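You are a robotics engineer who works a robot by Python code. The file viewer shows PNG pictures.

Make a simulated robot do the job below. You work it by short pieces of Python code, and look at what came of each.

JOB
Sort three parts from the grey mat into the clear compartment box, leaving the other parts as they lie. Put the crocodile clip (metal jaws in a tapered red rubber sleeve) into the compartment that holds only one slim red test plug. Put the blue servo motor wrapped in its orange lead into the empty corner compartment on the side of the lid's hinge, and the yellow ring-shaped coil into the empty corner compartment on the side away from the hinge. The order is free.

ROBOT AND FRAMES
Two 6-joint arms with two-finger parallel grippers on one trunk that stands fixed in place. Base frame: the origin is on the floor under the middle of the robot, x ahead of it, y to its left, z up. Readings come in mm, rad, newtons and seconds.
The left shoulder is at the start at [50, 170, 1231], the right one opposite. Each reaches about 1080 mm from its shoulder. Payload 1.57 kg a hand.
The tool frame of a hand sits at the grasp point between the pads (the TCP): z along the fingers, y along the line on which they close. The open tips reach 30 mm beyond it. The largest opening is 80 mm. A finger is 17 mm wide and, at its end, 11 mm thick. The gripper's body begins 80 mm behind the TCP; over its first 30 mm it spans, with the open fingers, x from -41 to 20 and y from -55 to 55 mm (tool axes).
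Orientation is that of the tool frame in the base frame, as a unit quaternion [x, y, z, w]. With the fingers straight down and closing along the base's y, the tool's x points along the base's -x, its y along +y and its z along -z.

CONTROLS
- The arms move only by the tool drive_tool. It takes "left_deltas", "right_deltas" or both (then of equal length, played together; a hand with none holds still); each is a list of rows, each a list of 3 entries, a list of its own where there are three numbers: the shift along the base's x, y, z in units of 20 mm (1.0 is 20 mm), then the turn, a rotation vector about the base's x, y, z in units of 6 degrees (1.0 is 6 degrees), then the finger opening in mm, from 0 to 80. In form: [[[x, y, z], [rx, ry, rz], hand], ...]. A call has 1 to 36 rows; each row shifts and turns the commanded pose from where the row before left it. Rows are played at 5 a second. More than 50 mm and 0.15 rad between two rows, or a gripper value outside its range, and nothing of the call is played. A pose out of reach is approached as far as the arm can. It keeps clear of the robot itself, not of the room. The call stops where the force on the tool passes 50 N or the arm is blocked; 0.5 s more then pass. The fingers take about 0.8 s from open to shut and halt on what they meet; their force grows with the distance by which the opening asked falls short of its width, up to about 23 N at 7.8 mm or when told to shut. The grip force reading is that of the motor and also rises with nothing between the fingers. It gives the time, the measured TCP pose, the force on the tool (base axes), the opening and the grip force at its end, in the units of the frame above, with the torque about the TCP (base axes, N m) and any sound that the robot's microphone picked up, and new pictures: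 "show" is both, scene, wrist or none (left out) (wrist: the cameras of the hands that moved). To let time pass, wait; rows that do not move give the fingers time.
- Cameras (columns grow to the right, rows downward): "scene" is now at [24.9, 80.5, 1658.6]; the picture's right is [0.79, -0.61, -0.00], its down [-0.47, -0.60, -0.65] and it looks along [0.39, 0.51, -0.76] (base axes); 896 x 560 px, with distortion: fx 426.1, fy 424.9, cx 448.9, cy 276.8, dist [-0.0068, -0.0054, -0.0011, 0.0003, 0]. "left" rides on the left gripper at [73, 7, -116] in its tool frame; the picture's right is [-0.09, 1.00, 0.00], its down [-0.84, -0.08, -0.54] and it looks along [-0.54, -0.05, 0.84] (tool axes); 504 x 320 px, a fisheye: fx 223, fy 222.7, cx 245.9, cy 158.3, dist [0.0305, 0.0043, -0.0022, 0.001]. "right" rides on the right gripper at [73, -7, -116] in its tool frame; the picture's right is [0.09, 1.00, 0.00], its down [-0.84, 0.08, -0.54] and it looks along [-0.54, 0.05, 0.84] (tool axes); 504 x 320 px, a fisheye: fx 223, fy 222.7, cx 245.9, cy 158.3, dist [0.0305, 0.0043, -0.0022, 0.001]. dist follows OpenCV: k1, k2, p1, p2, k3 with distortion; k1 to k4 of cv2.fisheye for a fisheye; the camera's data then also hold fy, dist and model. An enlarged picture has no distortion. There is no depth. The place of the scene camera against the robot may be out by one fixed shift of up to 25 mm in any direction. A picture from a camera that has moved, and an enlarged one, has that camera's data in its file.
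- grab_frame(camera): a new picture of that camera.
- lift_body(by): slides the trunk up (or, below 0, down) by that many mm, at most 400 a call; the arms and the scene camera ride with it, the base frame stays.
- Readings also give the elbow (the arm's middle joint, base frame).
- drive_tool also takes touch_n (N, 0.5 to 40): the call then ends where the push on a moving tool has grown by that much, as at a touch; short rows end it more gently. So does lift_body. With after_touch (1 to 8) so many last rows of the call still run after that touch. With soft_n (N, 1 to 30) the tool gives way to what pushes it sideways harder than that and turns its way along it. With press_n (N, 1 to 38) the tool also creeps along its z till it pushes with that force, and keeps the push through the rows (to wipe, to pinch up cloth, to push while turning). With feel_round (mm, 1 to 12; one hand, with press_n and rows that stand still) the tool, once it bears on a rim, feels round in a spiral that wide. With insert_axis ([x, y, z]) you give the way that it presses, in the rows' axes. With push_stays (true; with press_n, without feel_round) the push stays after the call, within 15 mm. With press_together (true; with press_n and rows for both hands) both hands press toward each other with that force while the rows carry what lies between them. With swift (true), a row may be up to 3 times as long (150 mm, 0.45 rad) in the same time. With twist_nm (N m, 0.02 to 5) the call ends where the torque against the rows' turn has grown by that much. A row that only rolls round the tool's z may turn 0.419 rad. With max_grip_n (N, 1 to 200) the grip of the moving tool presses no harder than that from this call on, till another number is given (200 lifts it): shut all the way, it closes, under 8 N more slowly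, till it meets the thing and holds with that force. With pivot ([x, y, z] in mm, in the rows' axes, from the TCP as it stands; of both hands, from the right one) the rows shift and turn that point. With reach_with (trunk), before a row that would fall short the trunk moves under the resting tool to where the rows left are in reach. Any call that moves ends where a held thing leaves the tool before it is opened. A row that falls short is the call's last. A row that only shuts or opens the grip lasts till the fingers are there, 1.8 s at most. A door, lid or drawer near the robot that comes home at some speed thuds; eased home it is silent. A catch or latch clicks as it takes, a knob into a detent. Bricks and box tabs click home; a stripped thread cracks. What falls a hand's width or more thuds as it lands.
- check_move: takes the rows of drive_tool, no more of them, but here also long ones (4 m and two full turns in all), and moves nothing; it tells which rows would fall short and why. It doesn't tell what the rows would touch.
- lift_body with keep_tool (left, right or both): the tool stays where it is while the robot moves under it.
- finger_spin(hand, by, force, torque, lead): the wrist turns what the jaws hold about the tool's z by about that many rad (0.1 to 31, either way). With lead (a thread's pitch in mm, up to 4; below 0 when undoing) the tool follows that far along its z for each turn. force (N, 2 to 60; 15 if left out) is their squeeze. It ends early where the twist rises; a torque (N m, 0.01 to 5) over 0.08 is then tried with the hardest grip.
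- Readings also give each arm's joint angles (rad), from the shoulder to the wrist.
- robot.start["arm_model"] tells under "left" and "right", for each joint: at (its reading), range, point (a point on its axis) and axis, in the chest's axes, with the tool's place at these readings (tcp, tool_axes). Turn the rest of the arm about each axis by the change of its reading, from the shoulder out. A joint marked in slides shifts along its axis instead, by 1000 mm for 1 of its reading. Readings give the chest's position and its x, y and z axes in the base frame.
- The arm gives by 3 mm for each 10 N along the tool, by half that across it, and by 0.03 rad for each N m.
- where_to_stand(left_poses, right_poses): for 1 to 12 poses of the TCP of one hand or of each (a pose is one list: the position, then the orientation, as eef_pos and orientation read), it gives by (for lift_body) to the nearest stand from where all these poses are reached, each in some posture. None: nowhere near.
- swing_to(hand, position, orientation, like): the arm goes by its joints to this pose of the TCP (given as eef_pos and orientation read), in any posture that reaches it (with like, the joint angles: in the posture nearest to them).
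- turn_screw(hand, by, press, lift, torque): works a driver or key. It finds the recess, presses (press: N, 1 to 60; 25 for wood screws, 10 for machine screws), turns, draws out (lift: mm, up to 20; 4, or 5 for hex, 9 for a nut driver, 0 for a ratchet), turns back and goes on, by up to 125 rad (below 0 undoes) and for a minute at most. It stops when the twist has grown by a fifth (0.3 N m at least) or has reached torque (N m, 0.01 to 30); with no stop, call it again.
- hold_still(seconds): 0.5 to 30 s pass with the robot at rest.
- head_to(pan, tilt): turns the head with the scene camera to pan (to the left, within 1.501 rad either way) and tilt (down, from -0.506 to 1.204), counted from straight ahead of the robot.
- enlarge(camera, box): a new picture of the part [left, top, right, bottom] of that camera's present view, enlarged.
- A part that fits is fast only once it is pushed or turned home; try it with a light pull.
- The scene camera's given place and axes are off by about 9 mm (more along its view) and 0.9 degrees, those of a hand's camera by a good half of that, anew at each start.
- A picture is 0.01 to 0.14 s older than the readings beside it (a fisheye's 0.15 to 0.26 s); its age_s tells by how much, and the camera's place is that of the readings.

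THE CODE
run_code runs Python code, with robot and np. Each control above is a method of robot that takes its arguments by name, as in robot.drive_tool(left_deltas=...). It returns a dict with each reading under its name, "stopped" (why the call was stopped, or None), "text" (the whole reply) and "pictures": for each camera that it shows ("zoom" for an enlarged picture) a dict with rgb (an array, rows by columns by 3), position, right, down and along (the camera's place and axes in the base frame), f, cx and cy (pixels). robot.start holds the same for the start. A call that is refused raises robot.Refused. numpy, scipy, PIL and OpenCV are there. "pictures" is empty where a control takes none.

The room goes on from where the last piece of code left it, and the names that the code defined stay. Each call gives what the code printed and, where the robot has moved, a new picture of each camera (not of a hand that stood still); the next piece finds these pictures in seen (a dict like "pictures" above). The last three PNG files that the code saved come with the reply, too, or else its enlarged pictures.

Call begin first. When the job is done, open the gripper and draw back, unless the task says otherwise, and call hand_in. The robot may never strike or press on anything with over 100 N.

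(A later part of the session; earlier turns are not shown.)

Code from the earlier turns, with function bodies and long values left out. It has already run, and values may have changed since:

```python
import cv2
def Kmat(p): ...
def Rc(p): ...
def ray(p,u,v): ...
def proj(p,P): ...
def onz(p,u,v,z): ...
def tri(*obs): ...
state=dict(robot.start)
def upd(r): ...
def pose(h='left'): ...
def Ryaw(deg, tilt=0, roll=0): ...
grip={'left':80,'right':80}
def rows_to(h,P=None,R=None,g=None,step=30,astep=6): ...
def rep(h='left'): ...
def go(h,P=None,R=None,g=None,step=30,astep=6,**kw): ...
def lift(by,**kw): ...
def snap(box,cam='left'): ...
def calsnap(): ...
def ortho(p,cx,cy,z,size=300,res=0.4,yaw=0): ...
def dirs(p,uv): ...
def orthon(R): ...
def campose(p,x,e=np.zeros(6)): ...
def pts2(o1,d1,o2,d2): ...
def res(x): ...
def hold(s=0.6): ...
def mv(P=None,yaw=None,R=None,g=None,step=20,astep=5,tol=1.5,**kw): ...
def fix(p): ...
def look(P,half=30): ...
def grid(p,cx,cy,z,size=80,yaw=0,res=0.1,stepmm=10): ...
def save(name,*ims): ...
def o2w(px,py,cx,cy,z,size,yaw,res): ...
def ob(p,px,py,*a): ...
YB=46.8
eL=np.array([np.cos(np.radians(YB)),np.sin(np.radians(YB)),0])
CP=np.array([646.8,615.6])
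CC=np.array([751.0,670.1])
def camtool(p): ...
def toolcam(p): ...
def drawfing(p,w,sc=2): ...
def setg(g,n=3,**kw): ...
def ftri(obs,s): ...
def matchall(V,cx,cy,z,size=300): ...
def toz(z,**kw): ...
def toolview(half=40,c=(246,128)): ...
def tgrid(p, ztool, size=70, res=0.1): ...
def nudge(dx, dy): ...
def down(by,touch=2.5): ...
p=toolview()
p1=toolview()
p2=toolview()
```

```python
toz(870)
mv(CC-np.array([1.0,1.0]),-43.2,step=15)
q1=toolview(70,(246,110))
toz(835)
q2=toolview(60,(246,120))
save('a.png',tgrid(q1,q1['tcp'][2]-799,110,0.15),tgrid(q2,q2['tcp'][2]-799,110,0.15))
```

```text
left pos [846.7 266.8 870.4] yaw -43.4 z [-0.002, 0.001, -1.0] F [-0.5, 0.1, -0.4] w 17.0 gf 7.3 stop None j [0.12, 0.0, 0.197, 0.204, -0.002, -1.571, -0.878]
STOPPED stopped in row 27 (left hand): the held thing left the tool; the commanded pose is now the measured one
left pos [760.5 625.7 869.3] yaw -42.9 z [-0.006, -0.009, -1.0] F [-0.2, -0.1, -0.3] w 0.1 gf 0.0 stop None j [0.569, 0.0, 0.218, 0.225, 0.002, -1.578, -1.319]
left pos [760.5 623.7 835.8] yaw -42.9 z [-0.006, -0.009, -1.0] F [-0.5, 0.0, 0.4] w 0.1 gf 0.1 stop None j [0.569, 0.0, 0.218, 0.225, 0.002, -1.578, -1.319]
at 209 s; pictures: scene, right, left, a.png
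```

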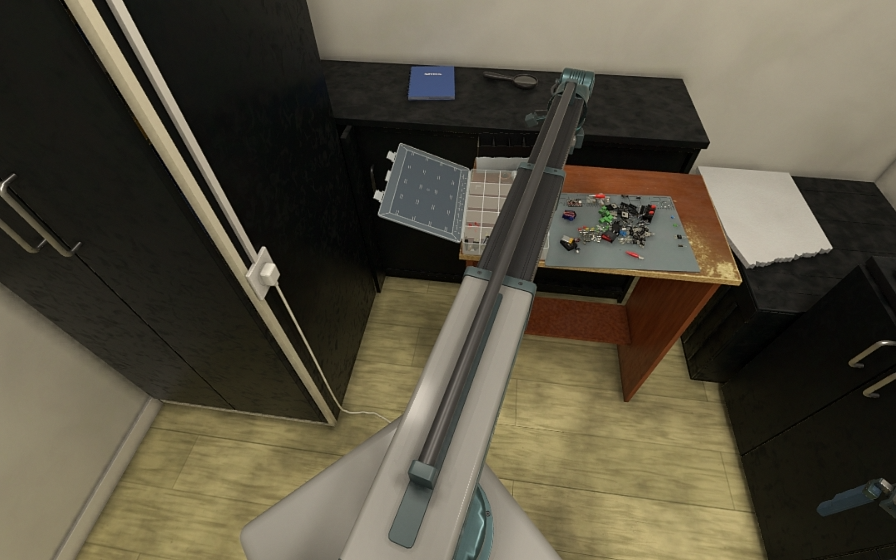

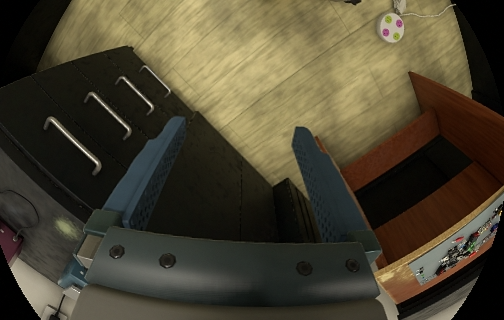

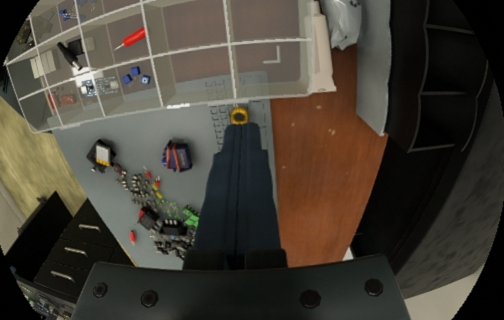

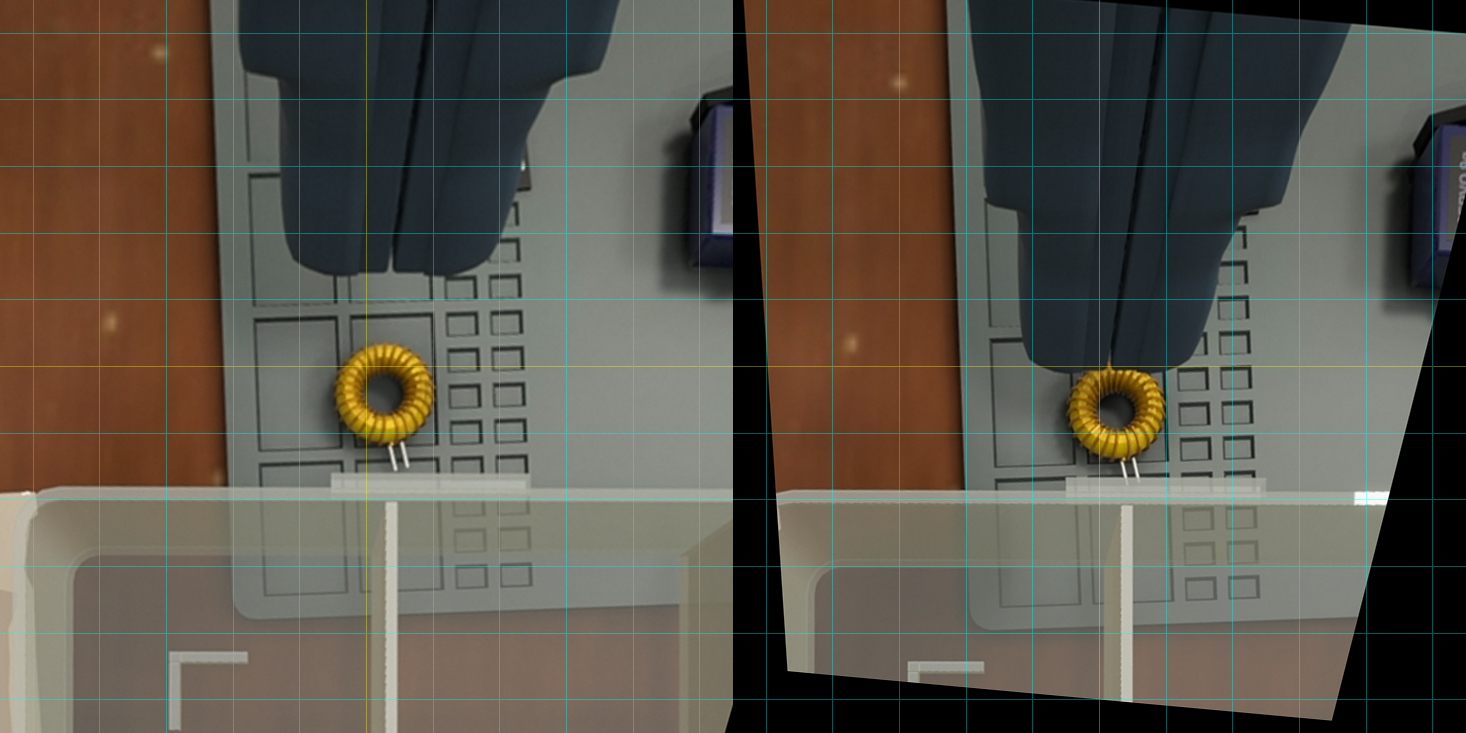

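```python
print(onz(q1,*proj(toolcam(q1),[(394-366)*0.15,-(385-366)*0.15,q1['tcp'][2]-799]),767.5))
PC=onz(q2,*proj(toolcam(q2),[(412-366)*0.15,-(1116-733-366)*0.15,q2['tcp'][2]-799]),767.5);print(PC)
setg(30,max_grip_n=200)
mv(PC[:2],-43.2,tol=1.0)
p=toolview(50)
save('a.png',tgrid(p,state['left_eef_pos'][2]-767.5),tgrid(p,state['left_eef_pos'][2]-800))
```

```text
[762.5 615.  767.5]
[762.8 615.5 767.5]
w 30.0 gf 0.1 None
left pos [763.6 615.3 835.6] yaw -43.5 z [-0.0, 0.004, -1.0] F [0.3, -0.5, -0.2] w 30.0 gf 0.0 stop None j [0.557, 0.0, 0.216, 0.222, -0.003, -1.567, -1.316]
at 214 s; pictures: scene, left, a.png
```

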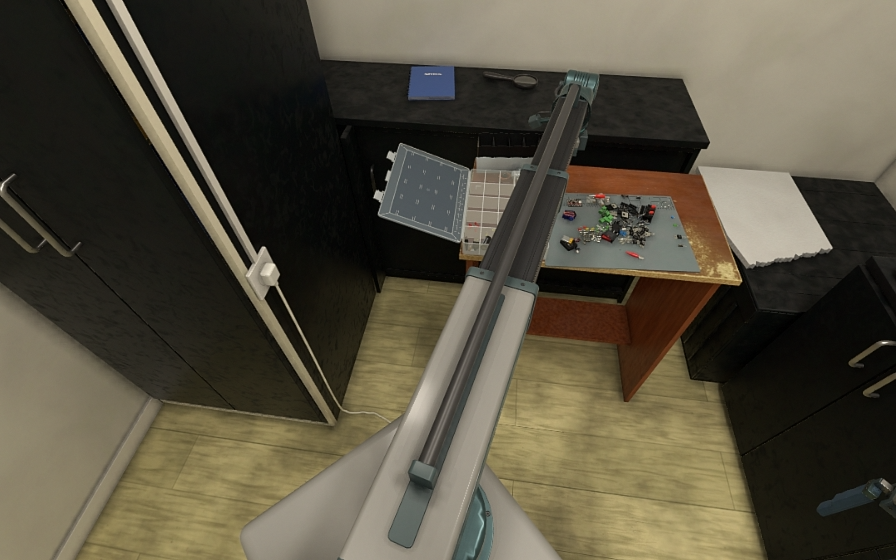

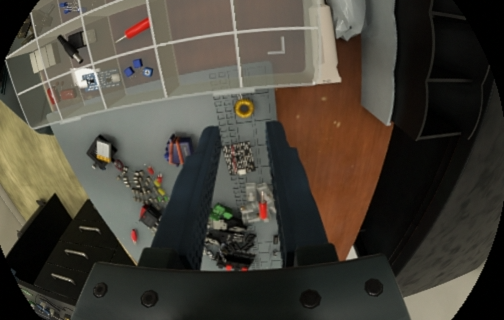

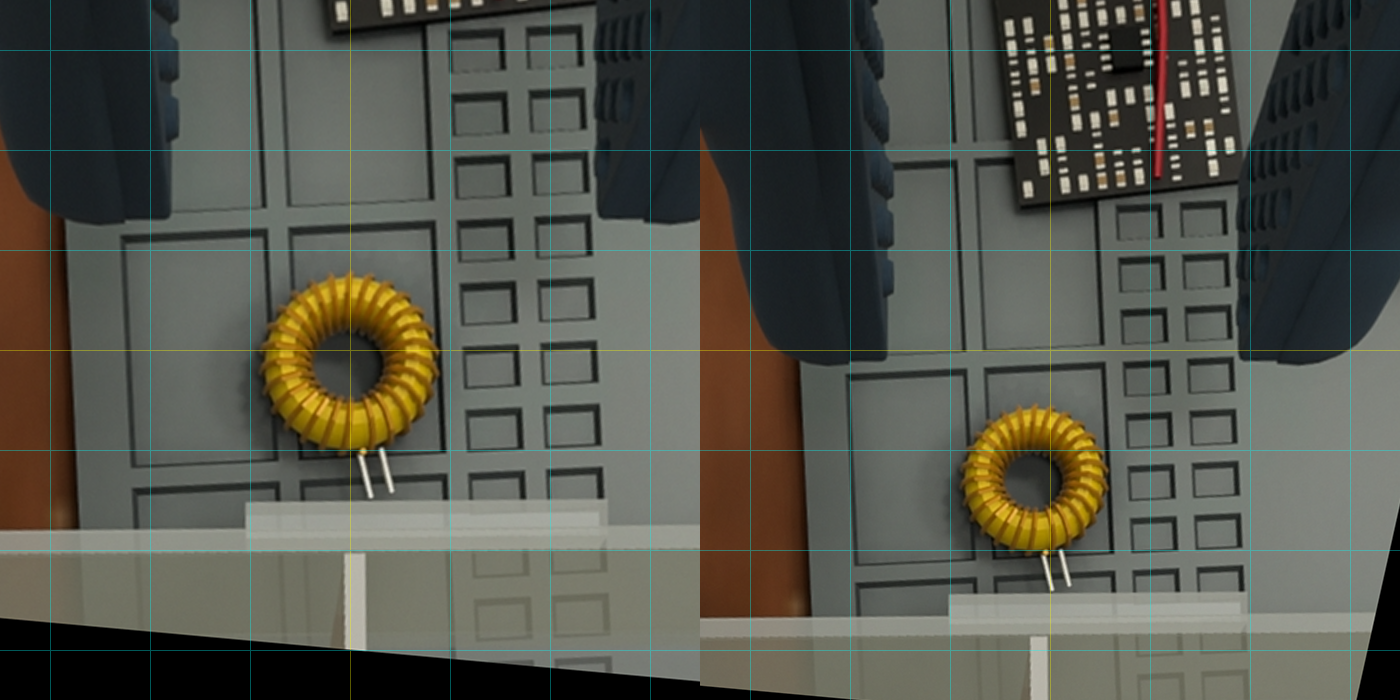

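```python
nudge(1.0,0)
toz(797)
st=down(state['left_eef_pos'][2]-789)
for i in range(6):
    if st or state['left_ft_force'][2]>1.8: break
    st=down(1.2)
hold(2);rep()
p=toolview(40)
save('a.png',tgrid(p,18.5))
```

```text
left pos [762.9 615.6 835.6] yaw -43.5 z [-0.0, 0.004, -1.0] F [0.0, 0.6, 0.3] w 30.0 gf 0.1 stop None j [0.559, 0.0, 0.216, 0.222, -0.003, -1.567, -1.316]
left pos [762.8 616.1 796.6] yaw -43.5 z [-0.0, 0.004, -1.0] F [0.0, 0.5, 0.2] w 30.0 gf 0.0 stop None j [0.559, 0.0, 0.216, 0.222, -0.003, -1.567, -1.318]
left pos [761.9 615.8 790.4] yaw -43.5 z [-0.0, 0.004, -1.0] F [-0.7, -0.3, 0.9] w 30.0 gf 0.1 stop None j [0.559, 0.0, 0.216, 0.222, -0.003, -1.567, -1.318]
left pos [761.9 616.9 787.8] yaw -43.5 z [-0.0, 0.004, -1.0] F [-0.2, 0.6, -0.2] w 30.0 gf 0.2 stop None j [0.559, 0.0, 0.216, 0.222, -0.003, -1.567, -1.318]
left pos [762.7 615.3 786.8] yaw -43.5 z [-0.0, 0.004, -1.0] F [-0.9, 0.5, 0.7] w 30.0 gf 0.1 stop None j [0.559, 0.0, 0.216, 0.222, -0.003, -1.567, -1.316]
left pos [761.5 615.3 785.7] yaw -43.5 z [-0.0, 0.004, -1.0] F [-0.9, 0.3, 0.1] w 30.0 gf 0.0 stop None j [0.559, 0.0, 0.216, 0.222, -0.003, -1.567, -1.318]
left pos [763.1 613.9 785. ] yaw -43.5 z [-0.0, 0.004, -1.0] F [1.0, -0.5, -0.4] w 30.0 gf 0.1 stop None j [0.559, 0.0, 0.216, 0.222, -0.003, -1.567, -1.318]
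left pos [762.5 616.  783.1] yaw -43.5 z [-0.0, 0.004, -1.0] F [0.6, 0.7, 0.6] w 30.0 gf 0.0 stop None j [0.559, 0.0, 0.216, 0.222, -0.003, -1.567, -1.318]
left pos [762.6 615.7 782.7] yaw -43.5 z [0.001, 0.002, -1.0] F [0.9, 1.3, 9.2] w 29.7 gf 0.1 stop None j [0.559, 0.0, 0.216, 0.223, -0.003, -1.569, -1.318]
STOPPED the force on the tool changed by as much as was asked; the commanded pose is now the measured one
left pos [762.6 615.5 782.7] yaw -43.5 z [-0.001, 0.003, -1.0] F [-0.1, 0.8, 1.6] w 29.8 gf 0.2 stop None j [0.559, 0.0, 0.216, 0.222, -0.003, -1.569, -1.318]
at 228 s; pictures: scene, right, left, a.png
```

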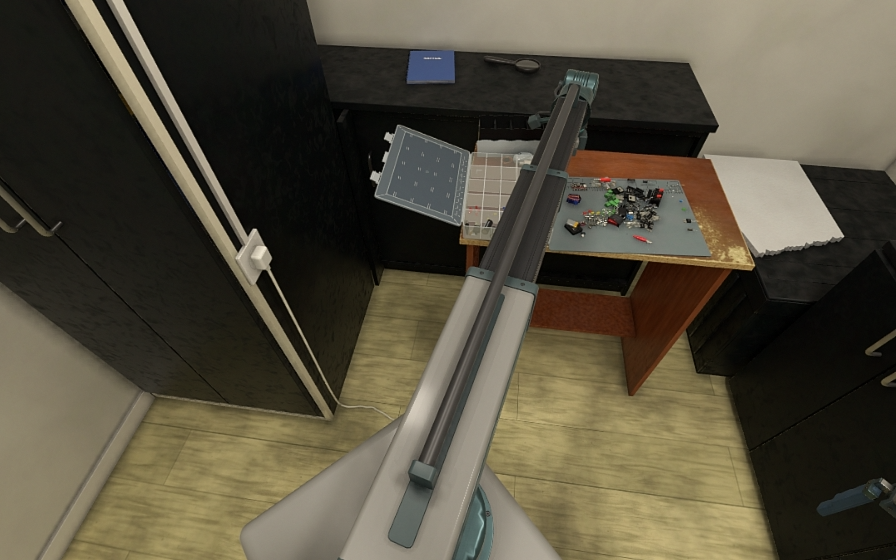

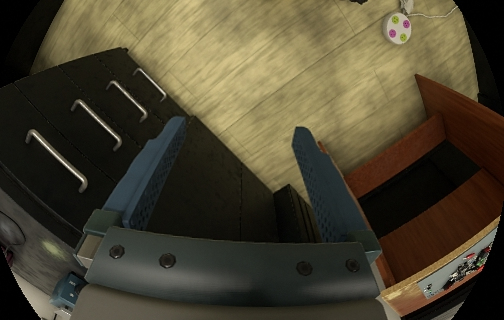

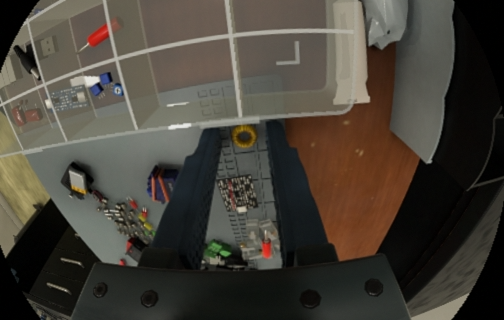

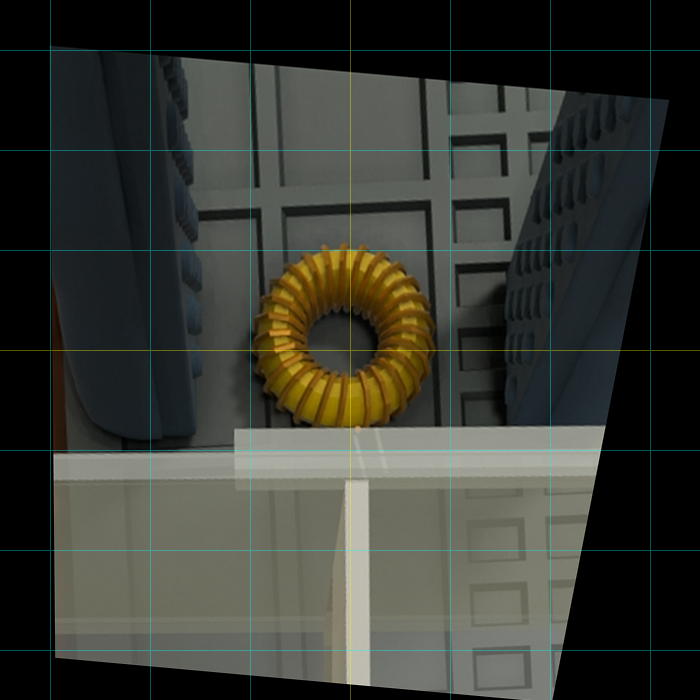

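```python
ZT=783.0
lift(0.5);hold()
setg(0,n=8,max_grip_n=14)
p1=toolview()
lift(8);hold()
p2=toolview()
hold(10);rep()
p3=toolview()
save('a.png',*[tgrid(p,17,50) for p in (p1,p2,p3)])
```

```text
left pos [762.7 615.6 782.7] yaw -43.5 z [-0.001, 0.003, -1.0] F [0.1, 0.8, 5.1] w 29.8 gf 0.1 stop None j [0.559, 0.0, 0.216, 0.222, -0.003, -1.569, -1.318]
w 16.7 gf 12.6 None
left pos [762.1 616.5 791.2] yaw -43.5 z [0.0, 0.006, -1.0] F [-1.0, -0.4, -0.1] w 16.7 gf 13.3 stop None j [0.559, 0.0, 0.215, 0.222, -0.005, -1.566, -1.318]
left pos [762.6 616.5 791.2] yaw -43.5 z [0.0, 0.006, -1.0] F [-0.2, -0.4, -1.0] w 16.7 gf 13.5 stop None j [0.557, 0.0, 0.216, 0.222, -0.005, -1.566, -1.316]
at 244 s; pictures: scene, right, left, a.png
```

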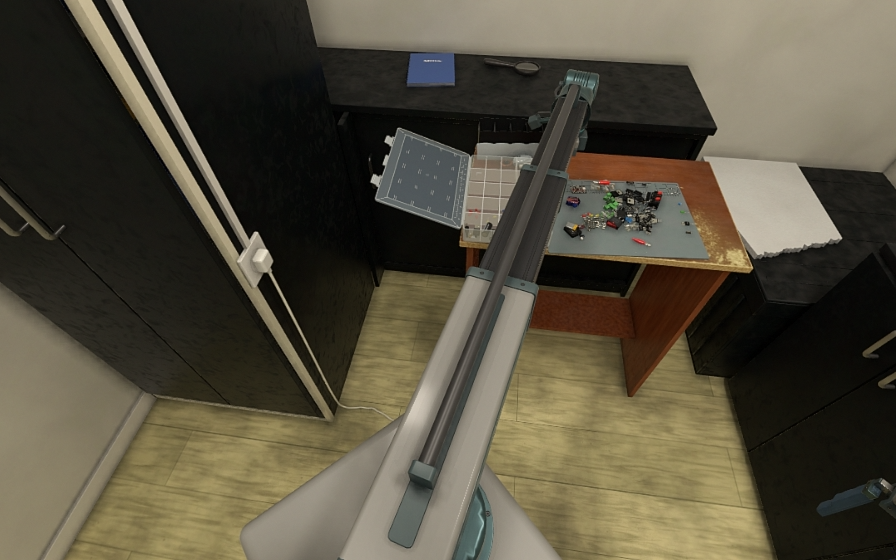

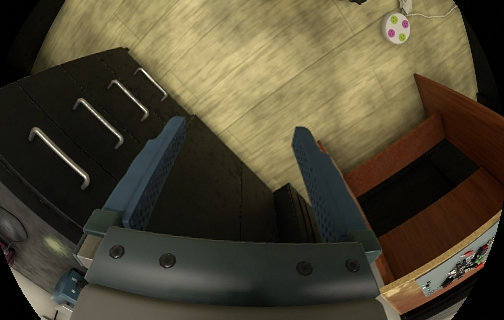

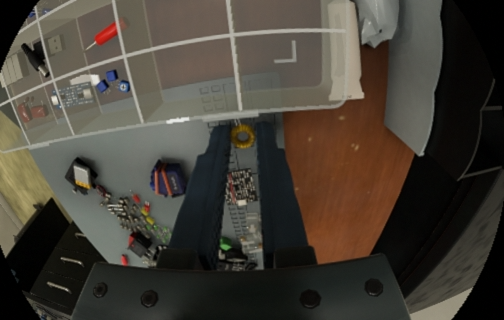

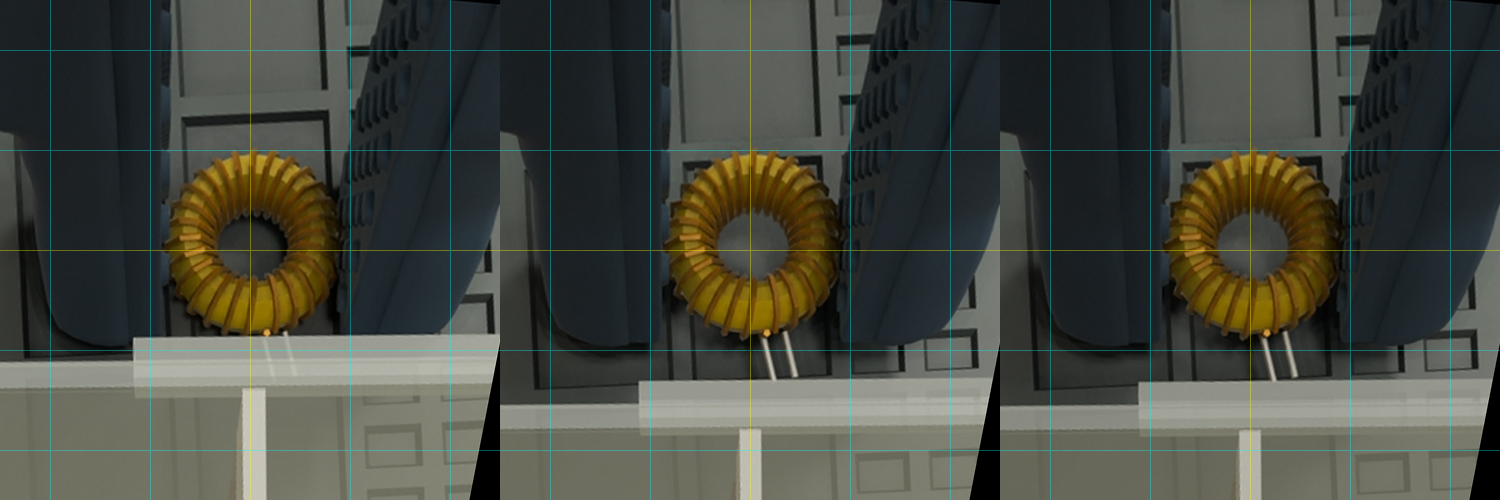

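```python
toz(836)
assert state['left_width']>15
mv(CC-np.array([1.0,1.0]),-43.2,step=10)
q2=toolview(60,(246,120))
save('a.png',tgrid(q2,q2['tcp'][2]-799,90,0.1))
```

```text
left pos [761.8 614.7 836.7] yaw -43.5 z [0.0, 0.006, -1.0] F [0.0, 0.5, 0.4] w 16.7 gf 13.0 stop None j [0.557, 0.0, 0.215, 0.222, -0.005, -1.566, -1.316]
left pos [750.  670.1 836.4] yaw -43.1 z [-0.0, 0.004, -1.0] F [0.1, -0.7, -0.6] w 16.7 gf 13.4 stop None j [0.62, 0.0, 0.225, 0.232, -0.005, -1.567, -1.372]
at 248 s; pictures: scene, right, left, a.png
```

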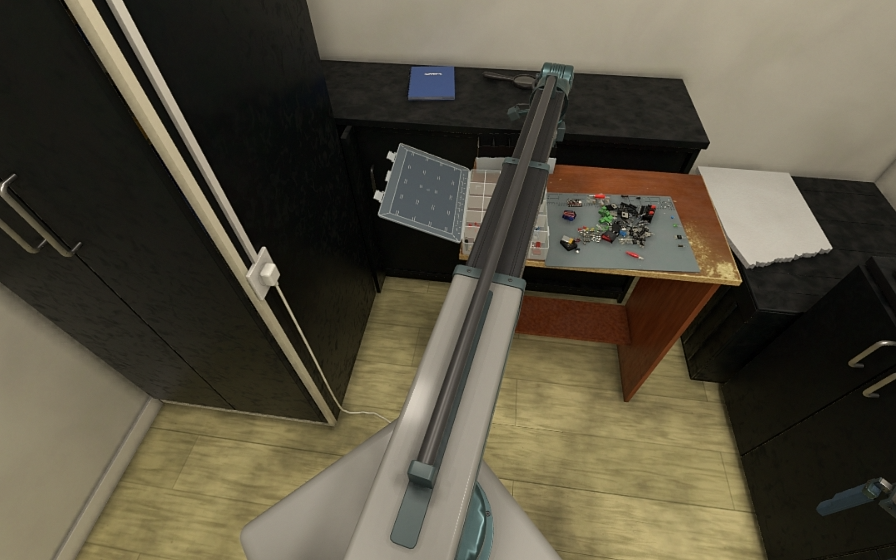

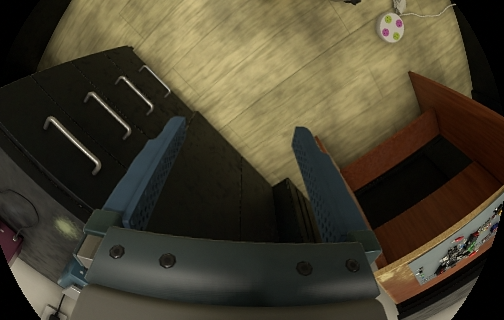

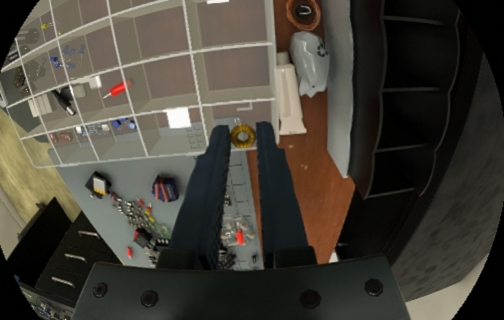

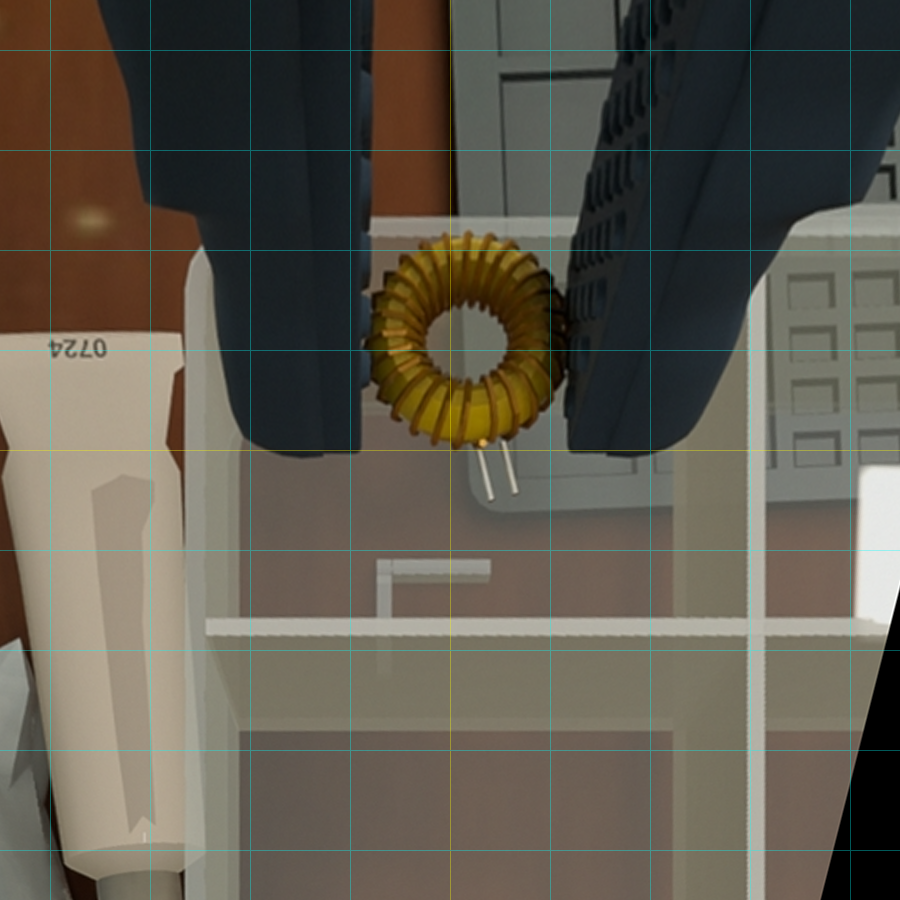

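```python
nudge(-2.2,-2.2)
st=down(state['left_eef_pos'][2]-808,touch=3)
q2=toolview(60,(246,120))
save('a.png',tgrid(q2,q2['tcp'][2]-799,80,0.1))
```

```text
left pos [750.  668.1 836.1] yaw -43.1 z [0.006, -0.0, -1.0] F [0.4, 0.0, -1.3] w 16.7 gf 13.1 stop None j [0.62, 0.0, 0.225, 0.232, 0.003, -1.566, -1.37]
left pos [748.7 669.3 808. ] yaw -43.1 z [0.006, -0.0, -1.0] F [1.0, 0.9, 0.2] w 16.7 gf 13.2 stop None j [0.62, 0.0, 0.225, 0.23, 0.003, -1.566, -1.37]
at 252 s; pictures: scene, right, left, a.png
```

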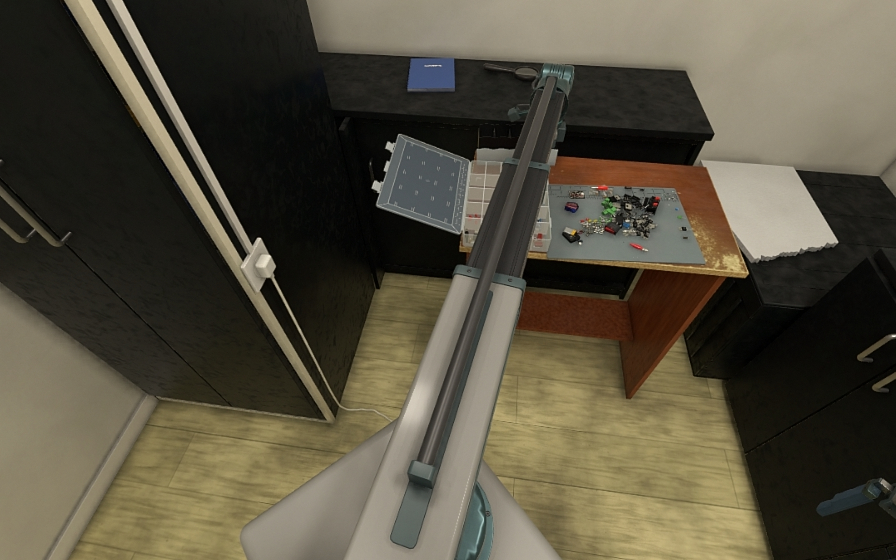

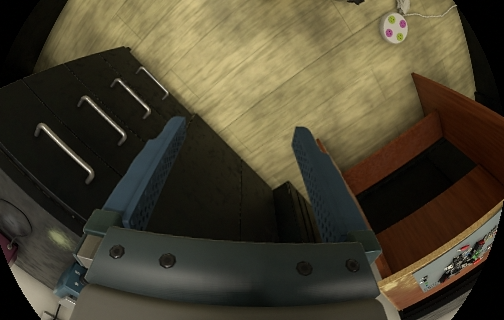

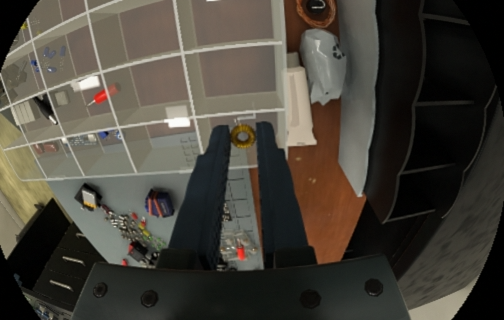

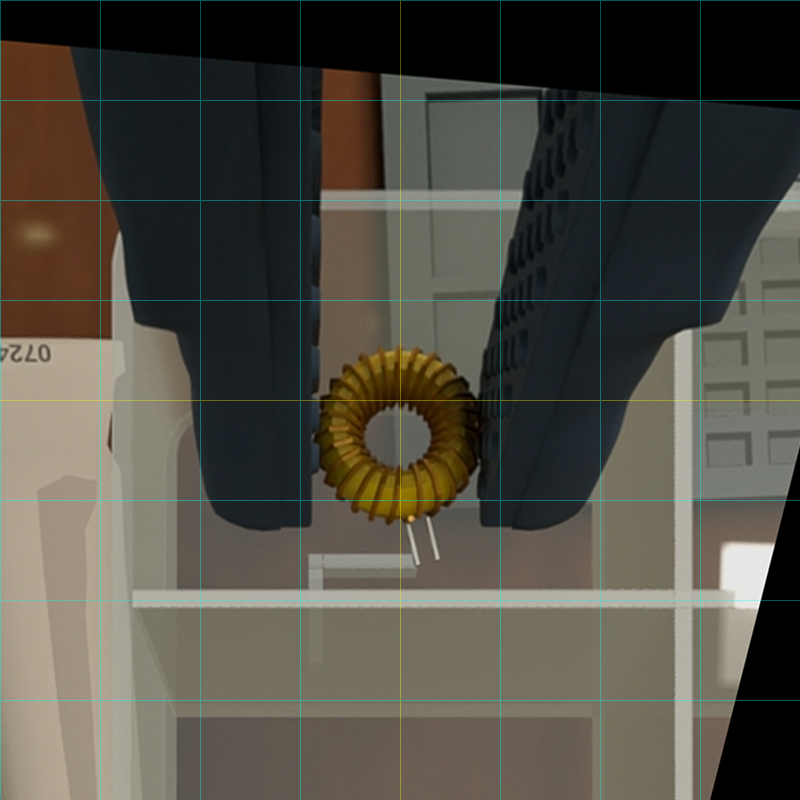

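```python
st=down(state['left_eef_pos'][2]-791,touch=3)
if not st: st=down(max(0.5,state['left_eef_pos'][2]-786.5),touch=2.5)
q1=toolview(60,(246,120))
r=setg(21.5,n=4);print(r['text'][-300:]);rep()
q2=toolview(60,(246,120))
toz(850)
setg(60)
q3=toolview(60,(246,120))
save('a.png',q1['rgb'],q2['rgb'],q3['rgb'])
```

```text
left pos [749.4 668.6 791.3] yaw -43.1 z [0.006, -0.0, -1.0] F [0.3, -0.8, -0.1] w 16.7 gf 13.8 stop None j [0.62, 0.0, 0.225, 0.232, 0.003, -1.566, -1.372]
left pos [749.6 668.4 785.7] yaw -43.1 z [0.006, -0.0, -1.0] F [0.7, 0.7, -0.1] w 16.7 gf 13.6 stop None j [0.62, 0.0, 0.225, 0.23, 0.003, -1.566, -1.37]
w 22.0 gf 0.1 None
, -0.037]
right_elbow: [422.5, -185.5, 1010.1]
left joints allow a turn about the tool's z of: [1.571, -4.363]
trunk travel left (down, up): [-513.0, 457.0]
chest position: [1.2, 0.9, 1008.4]
chest axes: [[1.0, 0.0, -0.0013], [0.0, 1.0, -0.0007], [0.0013, 0.0007, 1.0]]
head pan, tilt: [0.915, 0.869]
left pos [748.8 668.1 786.4] yaw -43.1 z [0.006, -0.002, -1.0] F [-0.2, -0.5, -1.0] w 22.0 gf 0.1 stop None j [0.62, 0.0, 0.225, 0.23, 0.003, -1.567, -1.372]
left pos [750.5 667.5 851.9] yaw -43.1 z [0.006, -0.002, -1.0] F [-0.8, -0.4, -0.5] w 22.0 gf 0.1 stop None j [0.62, 0.0, 0.225, 0.232, 0.003, -1.567, -1.37]
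w 59.8 gf 0.1 None
at 262 s; pictures: scene, right, left, a.png
```

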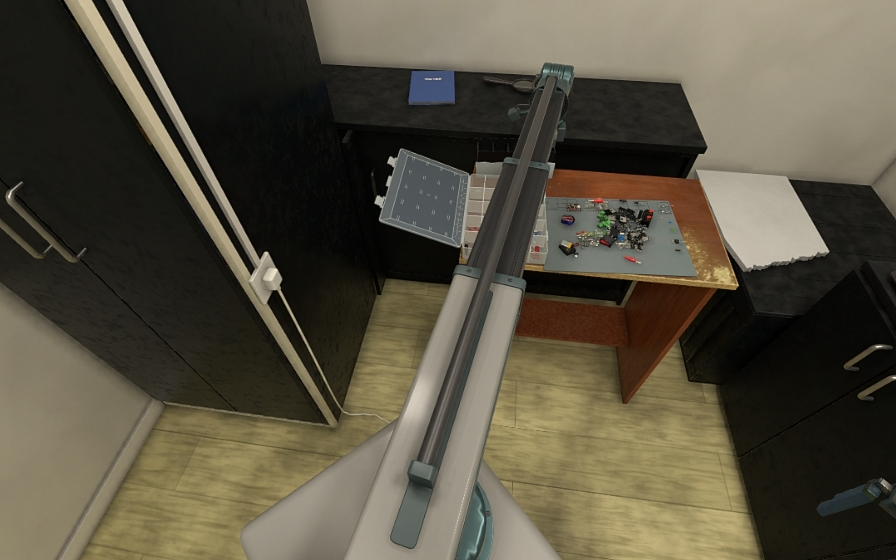

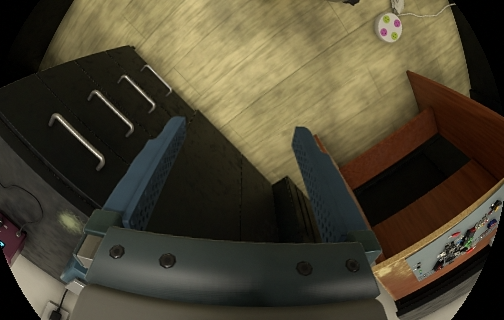

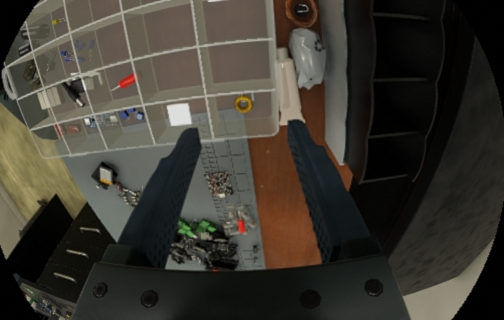

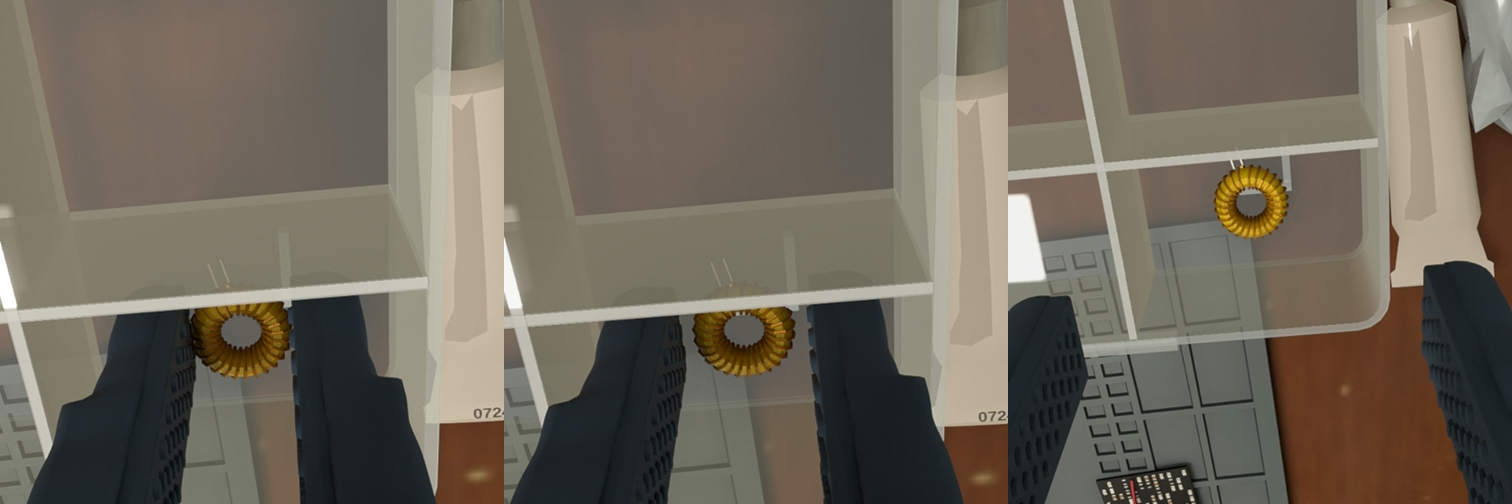

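```python
mv(CP+eL[:2]*55,YB,step=15)
g1=look([CP[0],CP[1],780],45)
mv(CP,YB)
g2=look([CP[0],CP[1],780],45)
save('a.png',grid(g1,*CP,766,70,YB,0.1),grid(g1,*CP,799,70,YB,0.1))
save('b.png',grid(g2,*CP,766,70,YB,0.1),grid(g2,*CP,799,70,YB,0.1))
```

```text
left pos [683.3 655.4 853.1] yaw 46.7 z [-0.006, -0.001, -1.0] F [0.5, 0.0, 0.4] w 59.8 gf 0.0 stop None j [0.653, 0.0, 0.195, 0.202, -0.002, -1.574, 0.161]
left pos [648.7 616.  851.5] yaw 46.6 z [-0.002, 0.006, -1.0] F [0.0, -0.1, -0.1] w 59.8 gf 0.0 stop None j [0.639, 0.0, 0.169, 0.175, -0.005, -1.569, 0.175]
at 271 s; pictures: scene, left, a.png, b.png
```

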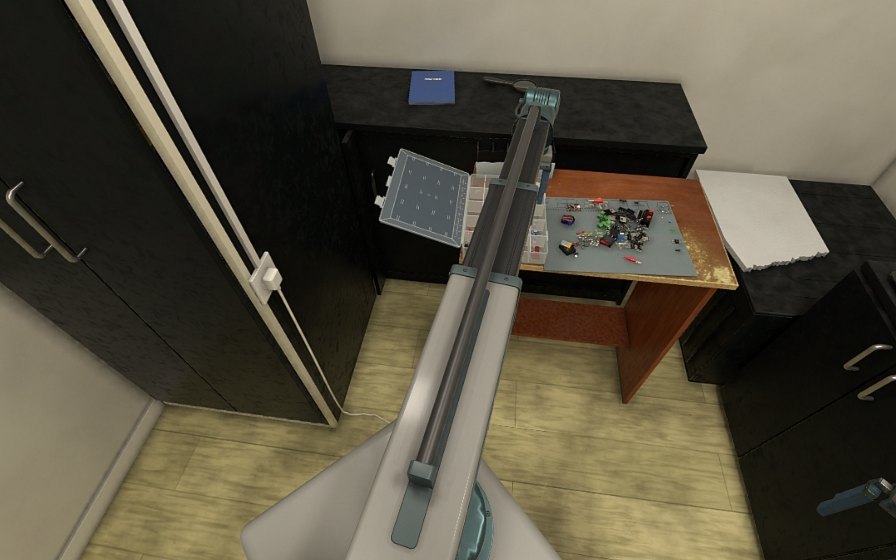

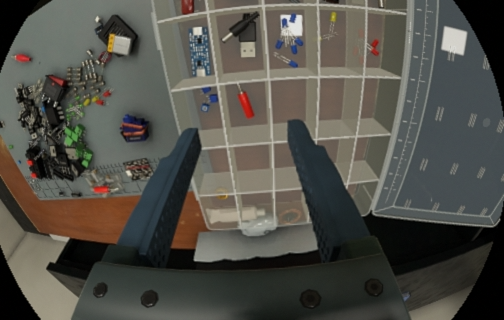

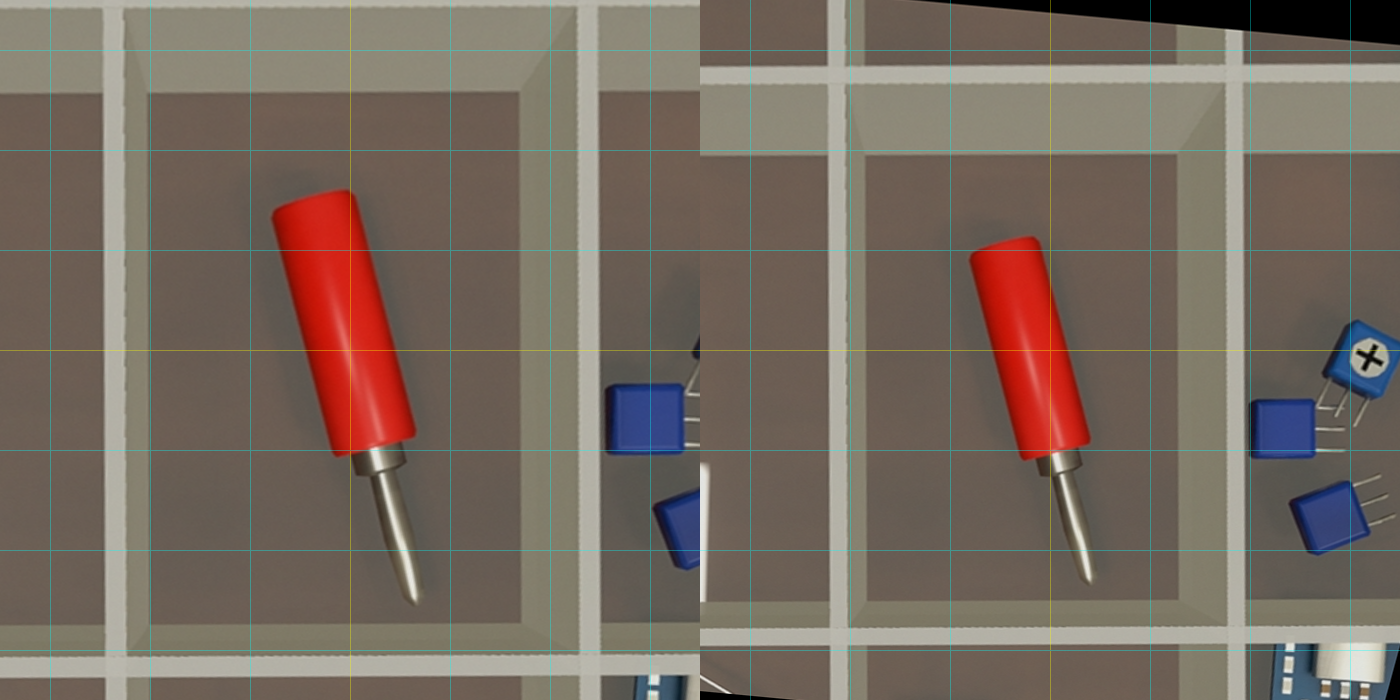

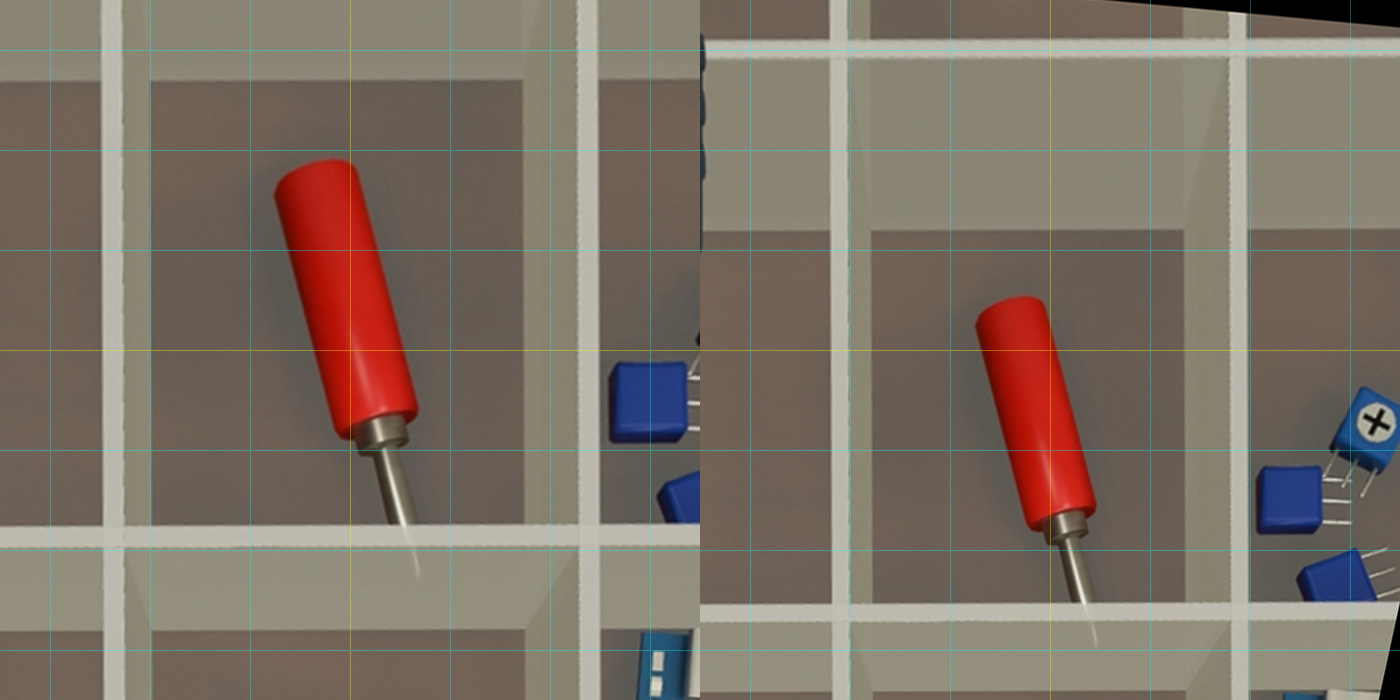

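```python
PK=np.array([765.6,358.7])
mv(PK,-66.3,g=26)
toz(803)
p=toolview(45)
save('a.png',tgrid(p,state['left_eef_pos'][2]-767.5))
```

```text
left pos [766.2 357.5 851.9] yaw -65.8 z [-0.004, 0.0, -1.0] F [0.4, 0.5, -1.1] w 25.7 gf 0.1 stop None j [0.255, 0.0, 0.168, 0.173, -0.002, -1.576, -1.405]
left pos [764.7 359.1 802.4] yaw -65.8 z [-0.004, 0.0, -1.0] F [0.9, -0.9, -0.5] w 25.7 gf 0.1 stop None j [0.257, 0.0, 0.168, 0.173, -0.002, -1.576, -1.405]
at 278 s; pictures: scene, right, left, a.png
```

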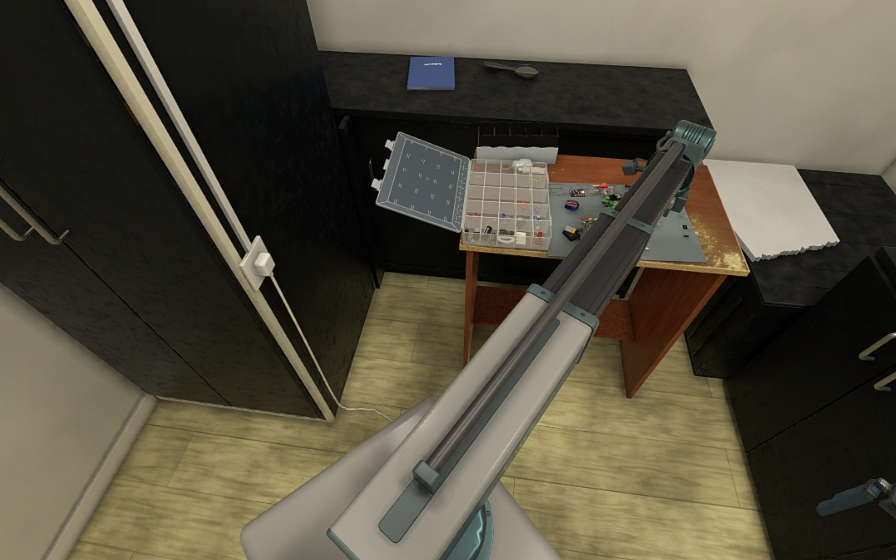

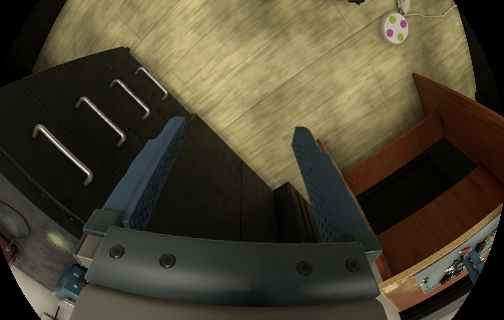

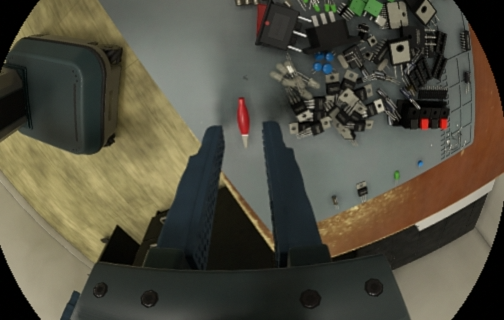

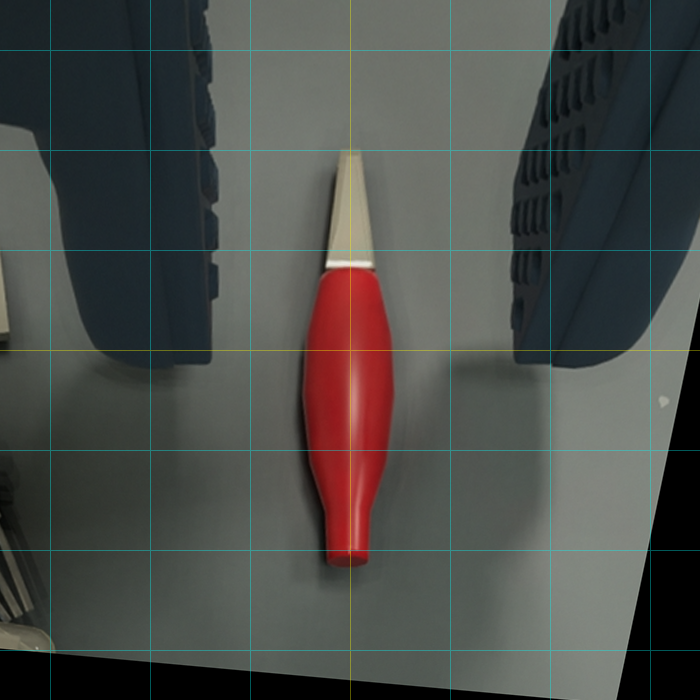

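```python
nudge(2.5,0)
st=down(state['left_eef_pos'][2]-788)
for i in range(8):
    if st or state['left_ft_force'][2]>3: break
    st=down(1.2)
lift(1.0);hold(1.5);rep()
p0=toolview(45)
setg(0,n=8,max_grip_n=12)
p1=toolview(45)
lift(8);hold(8);rep()
p2=toolview(45)
save('a.png',*[tgrid(p,16,60) for p in (p0,p1,p2)])
```

```text
left pos [765.5 358.5 803.8] yaw -65.8 z [-0.004, 0.0, -1.0] F [1.1, 0.5, 0.4] w 25.7 gf 0.1 stop None j [0.258, 0.0, 0.168, 0.173, -0.002, -1.576, -1.407]
left pos [764.6 359.6 786.2] yaw -65.8 z [-0.004, 0.0, -1.0] F [0.2, 0.1, -0.2] w 25.7 gf 0.1 stop None j [0.258, 0.0, 0.168, 0.173, -0.002, -1.576, -1.407]
left pos [765.  360.5 786.4] yaw -65.8 z [-0.004, 0.0, -1.0] F [0.4, -0.5, -0.7] w 25.7 gf 0.1 stop None j [0.258, 0.0, 0.168, 0.173, -0.002, -1.576, -1.407]
left pos [765.2 360.2 784.6] yaw -65.8 z [-0.004, 0.0, -1.0] F [-0.2, -1.0, 0.0] w 25.7 gf 0.0 stop None j [0.258, 0.0, 0.168, 0.173, -0.002, -1.576, -1.407]
left pos [765.  359.4 783.1] yaw -65.8 z [-0.004, 0.0, -1.0] F [0.1, -0.1, -1.1] w 25.7 gf 0.1 stop None j [0.26, 0.0, 0.168, 0.173, -0.002, -1.576, -1.408]
left pos [765.1 358.8 782.5] yaw -65.8 z [-0.004, 0.0, -1.0] F [-0.1, -0.4, -0.2] w 25.9 gf 0.0 stop None j [0.258, 0.0, 0.168, 0.173, -0.002, -1.576, -1.407]
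left pos [764.1 358.4 783.5] yaw -65.8 z [-0.004, 0.0, -1.0] F [-1.0, 1.5, 3.0] w 25.7 gf 0.1 stop None j [0.258, 0.0, 0.168, 0.173, -0.003, -1.574, -1.405]
STOPPED the force on the tool changed by as much as was asked; the commanded pose is now the measured one
left pos [763.1 358.6 784. ] yaw -65.8 z [-0.004, 0.0, -1.0] F [0.4, 0.3, 0.4] w 25.7 gf 0.1 stop None j [0.258, 0.0, 0.166, 0.171, -0.002, -1.576, -1.407]
left pos [763.  358.9 784. ] yaw -65.8 z [-0.004, 0.0, -1.0] F [-0.2, 0.8, 0.7] w 25.7 gf 0.1 stop None j [0.258, 0.0, 0.168, 0.173, -0.002, -1.576, -1.407]
w 7.8 gf 15.5 None
left pos [764.4 358.6 792.7] yaw -65.8 z [-0.013, -0.001, -1.0] F [0.3, 0.6, -1.2] w 7.8 gf 15.9 stop None j [0.258, 0.0, 0.168, 0.173, -0.002, -1.581, -1.407]
left pos [764.4 358.8 792.3] yaw -65.8 z [-0.013, -0.001, -1.0] F [0.2, 0.5, -0.3] w 7.9 gf 14.7 stop None j [0.258, 0.0, 0.168, 0.173, -0.002, -1.581, -1.407]
at 303 s; pictures: scene, right, left, a.png
```

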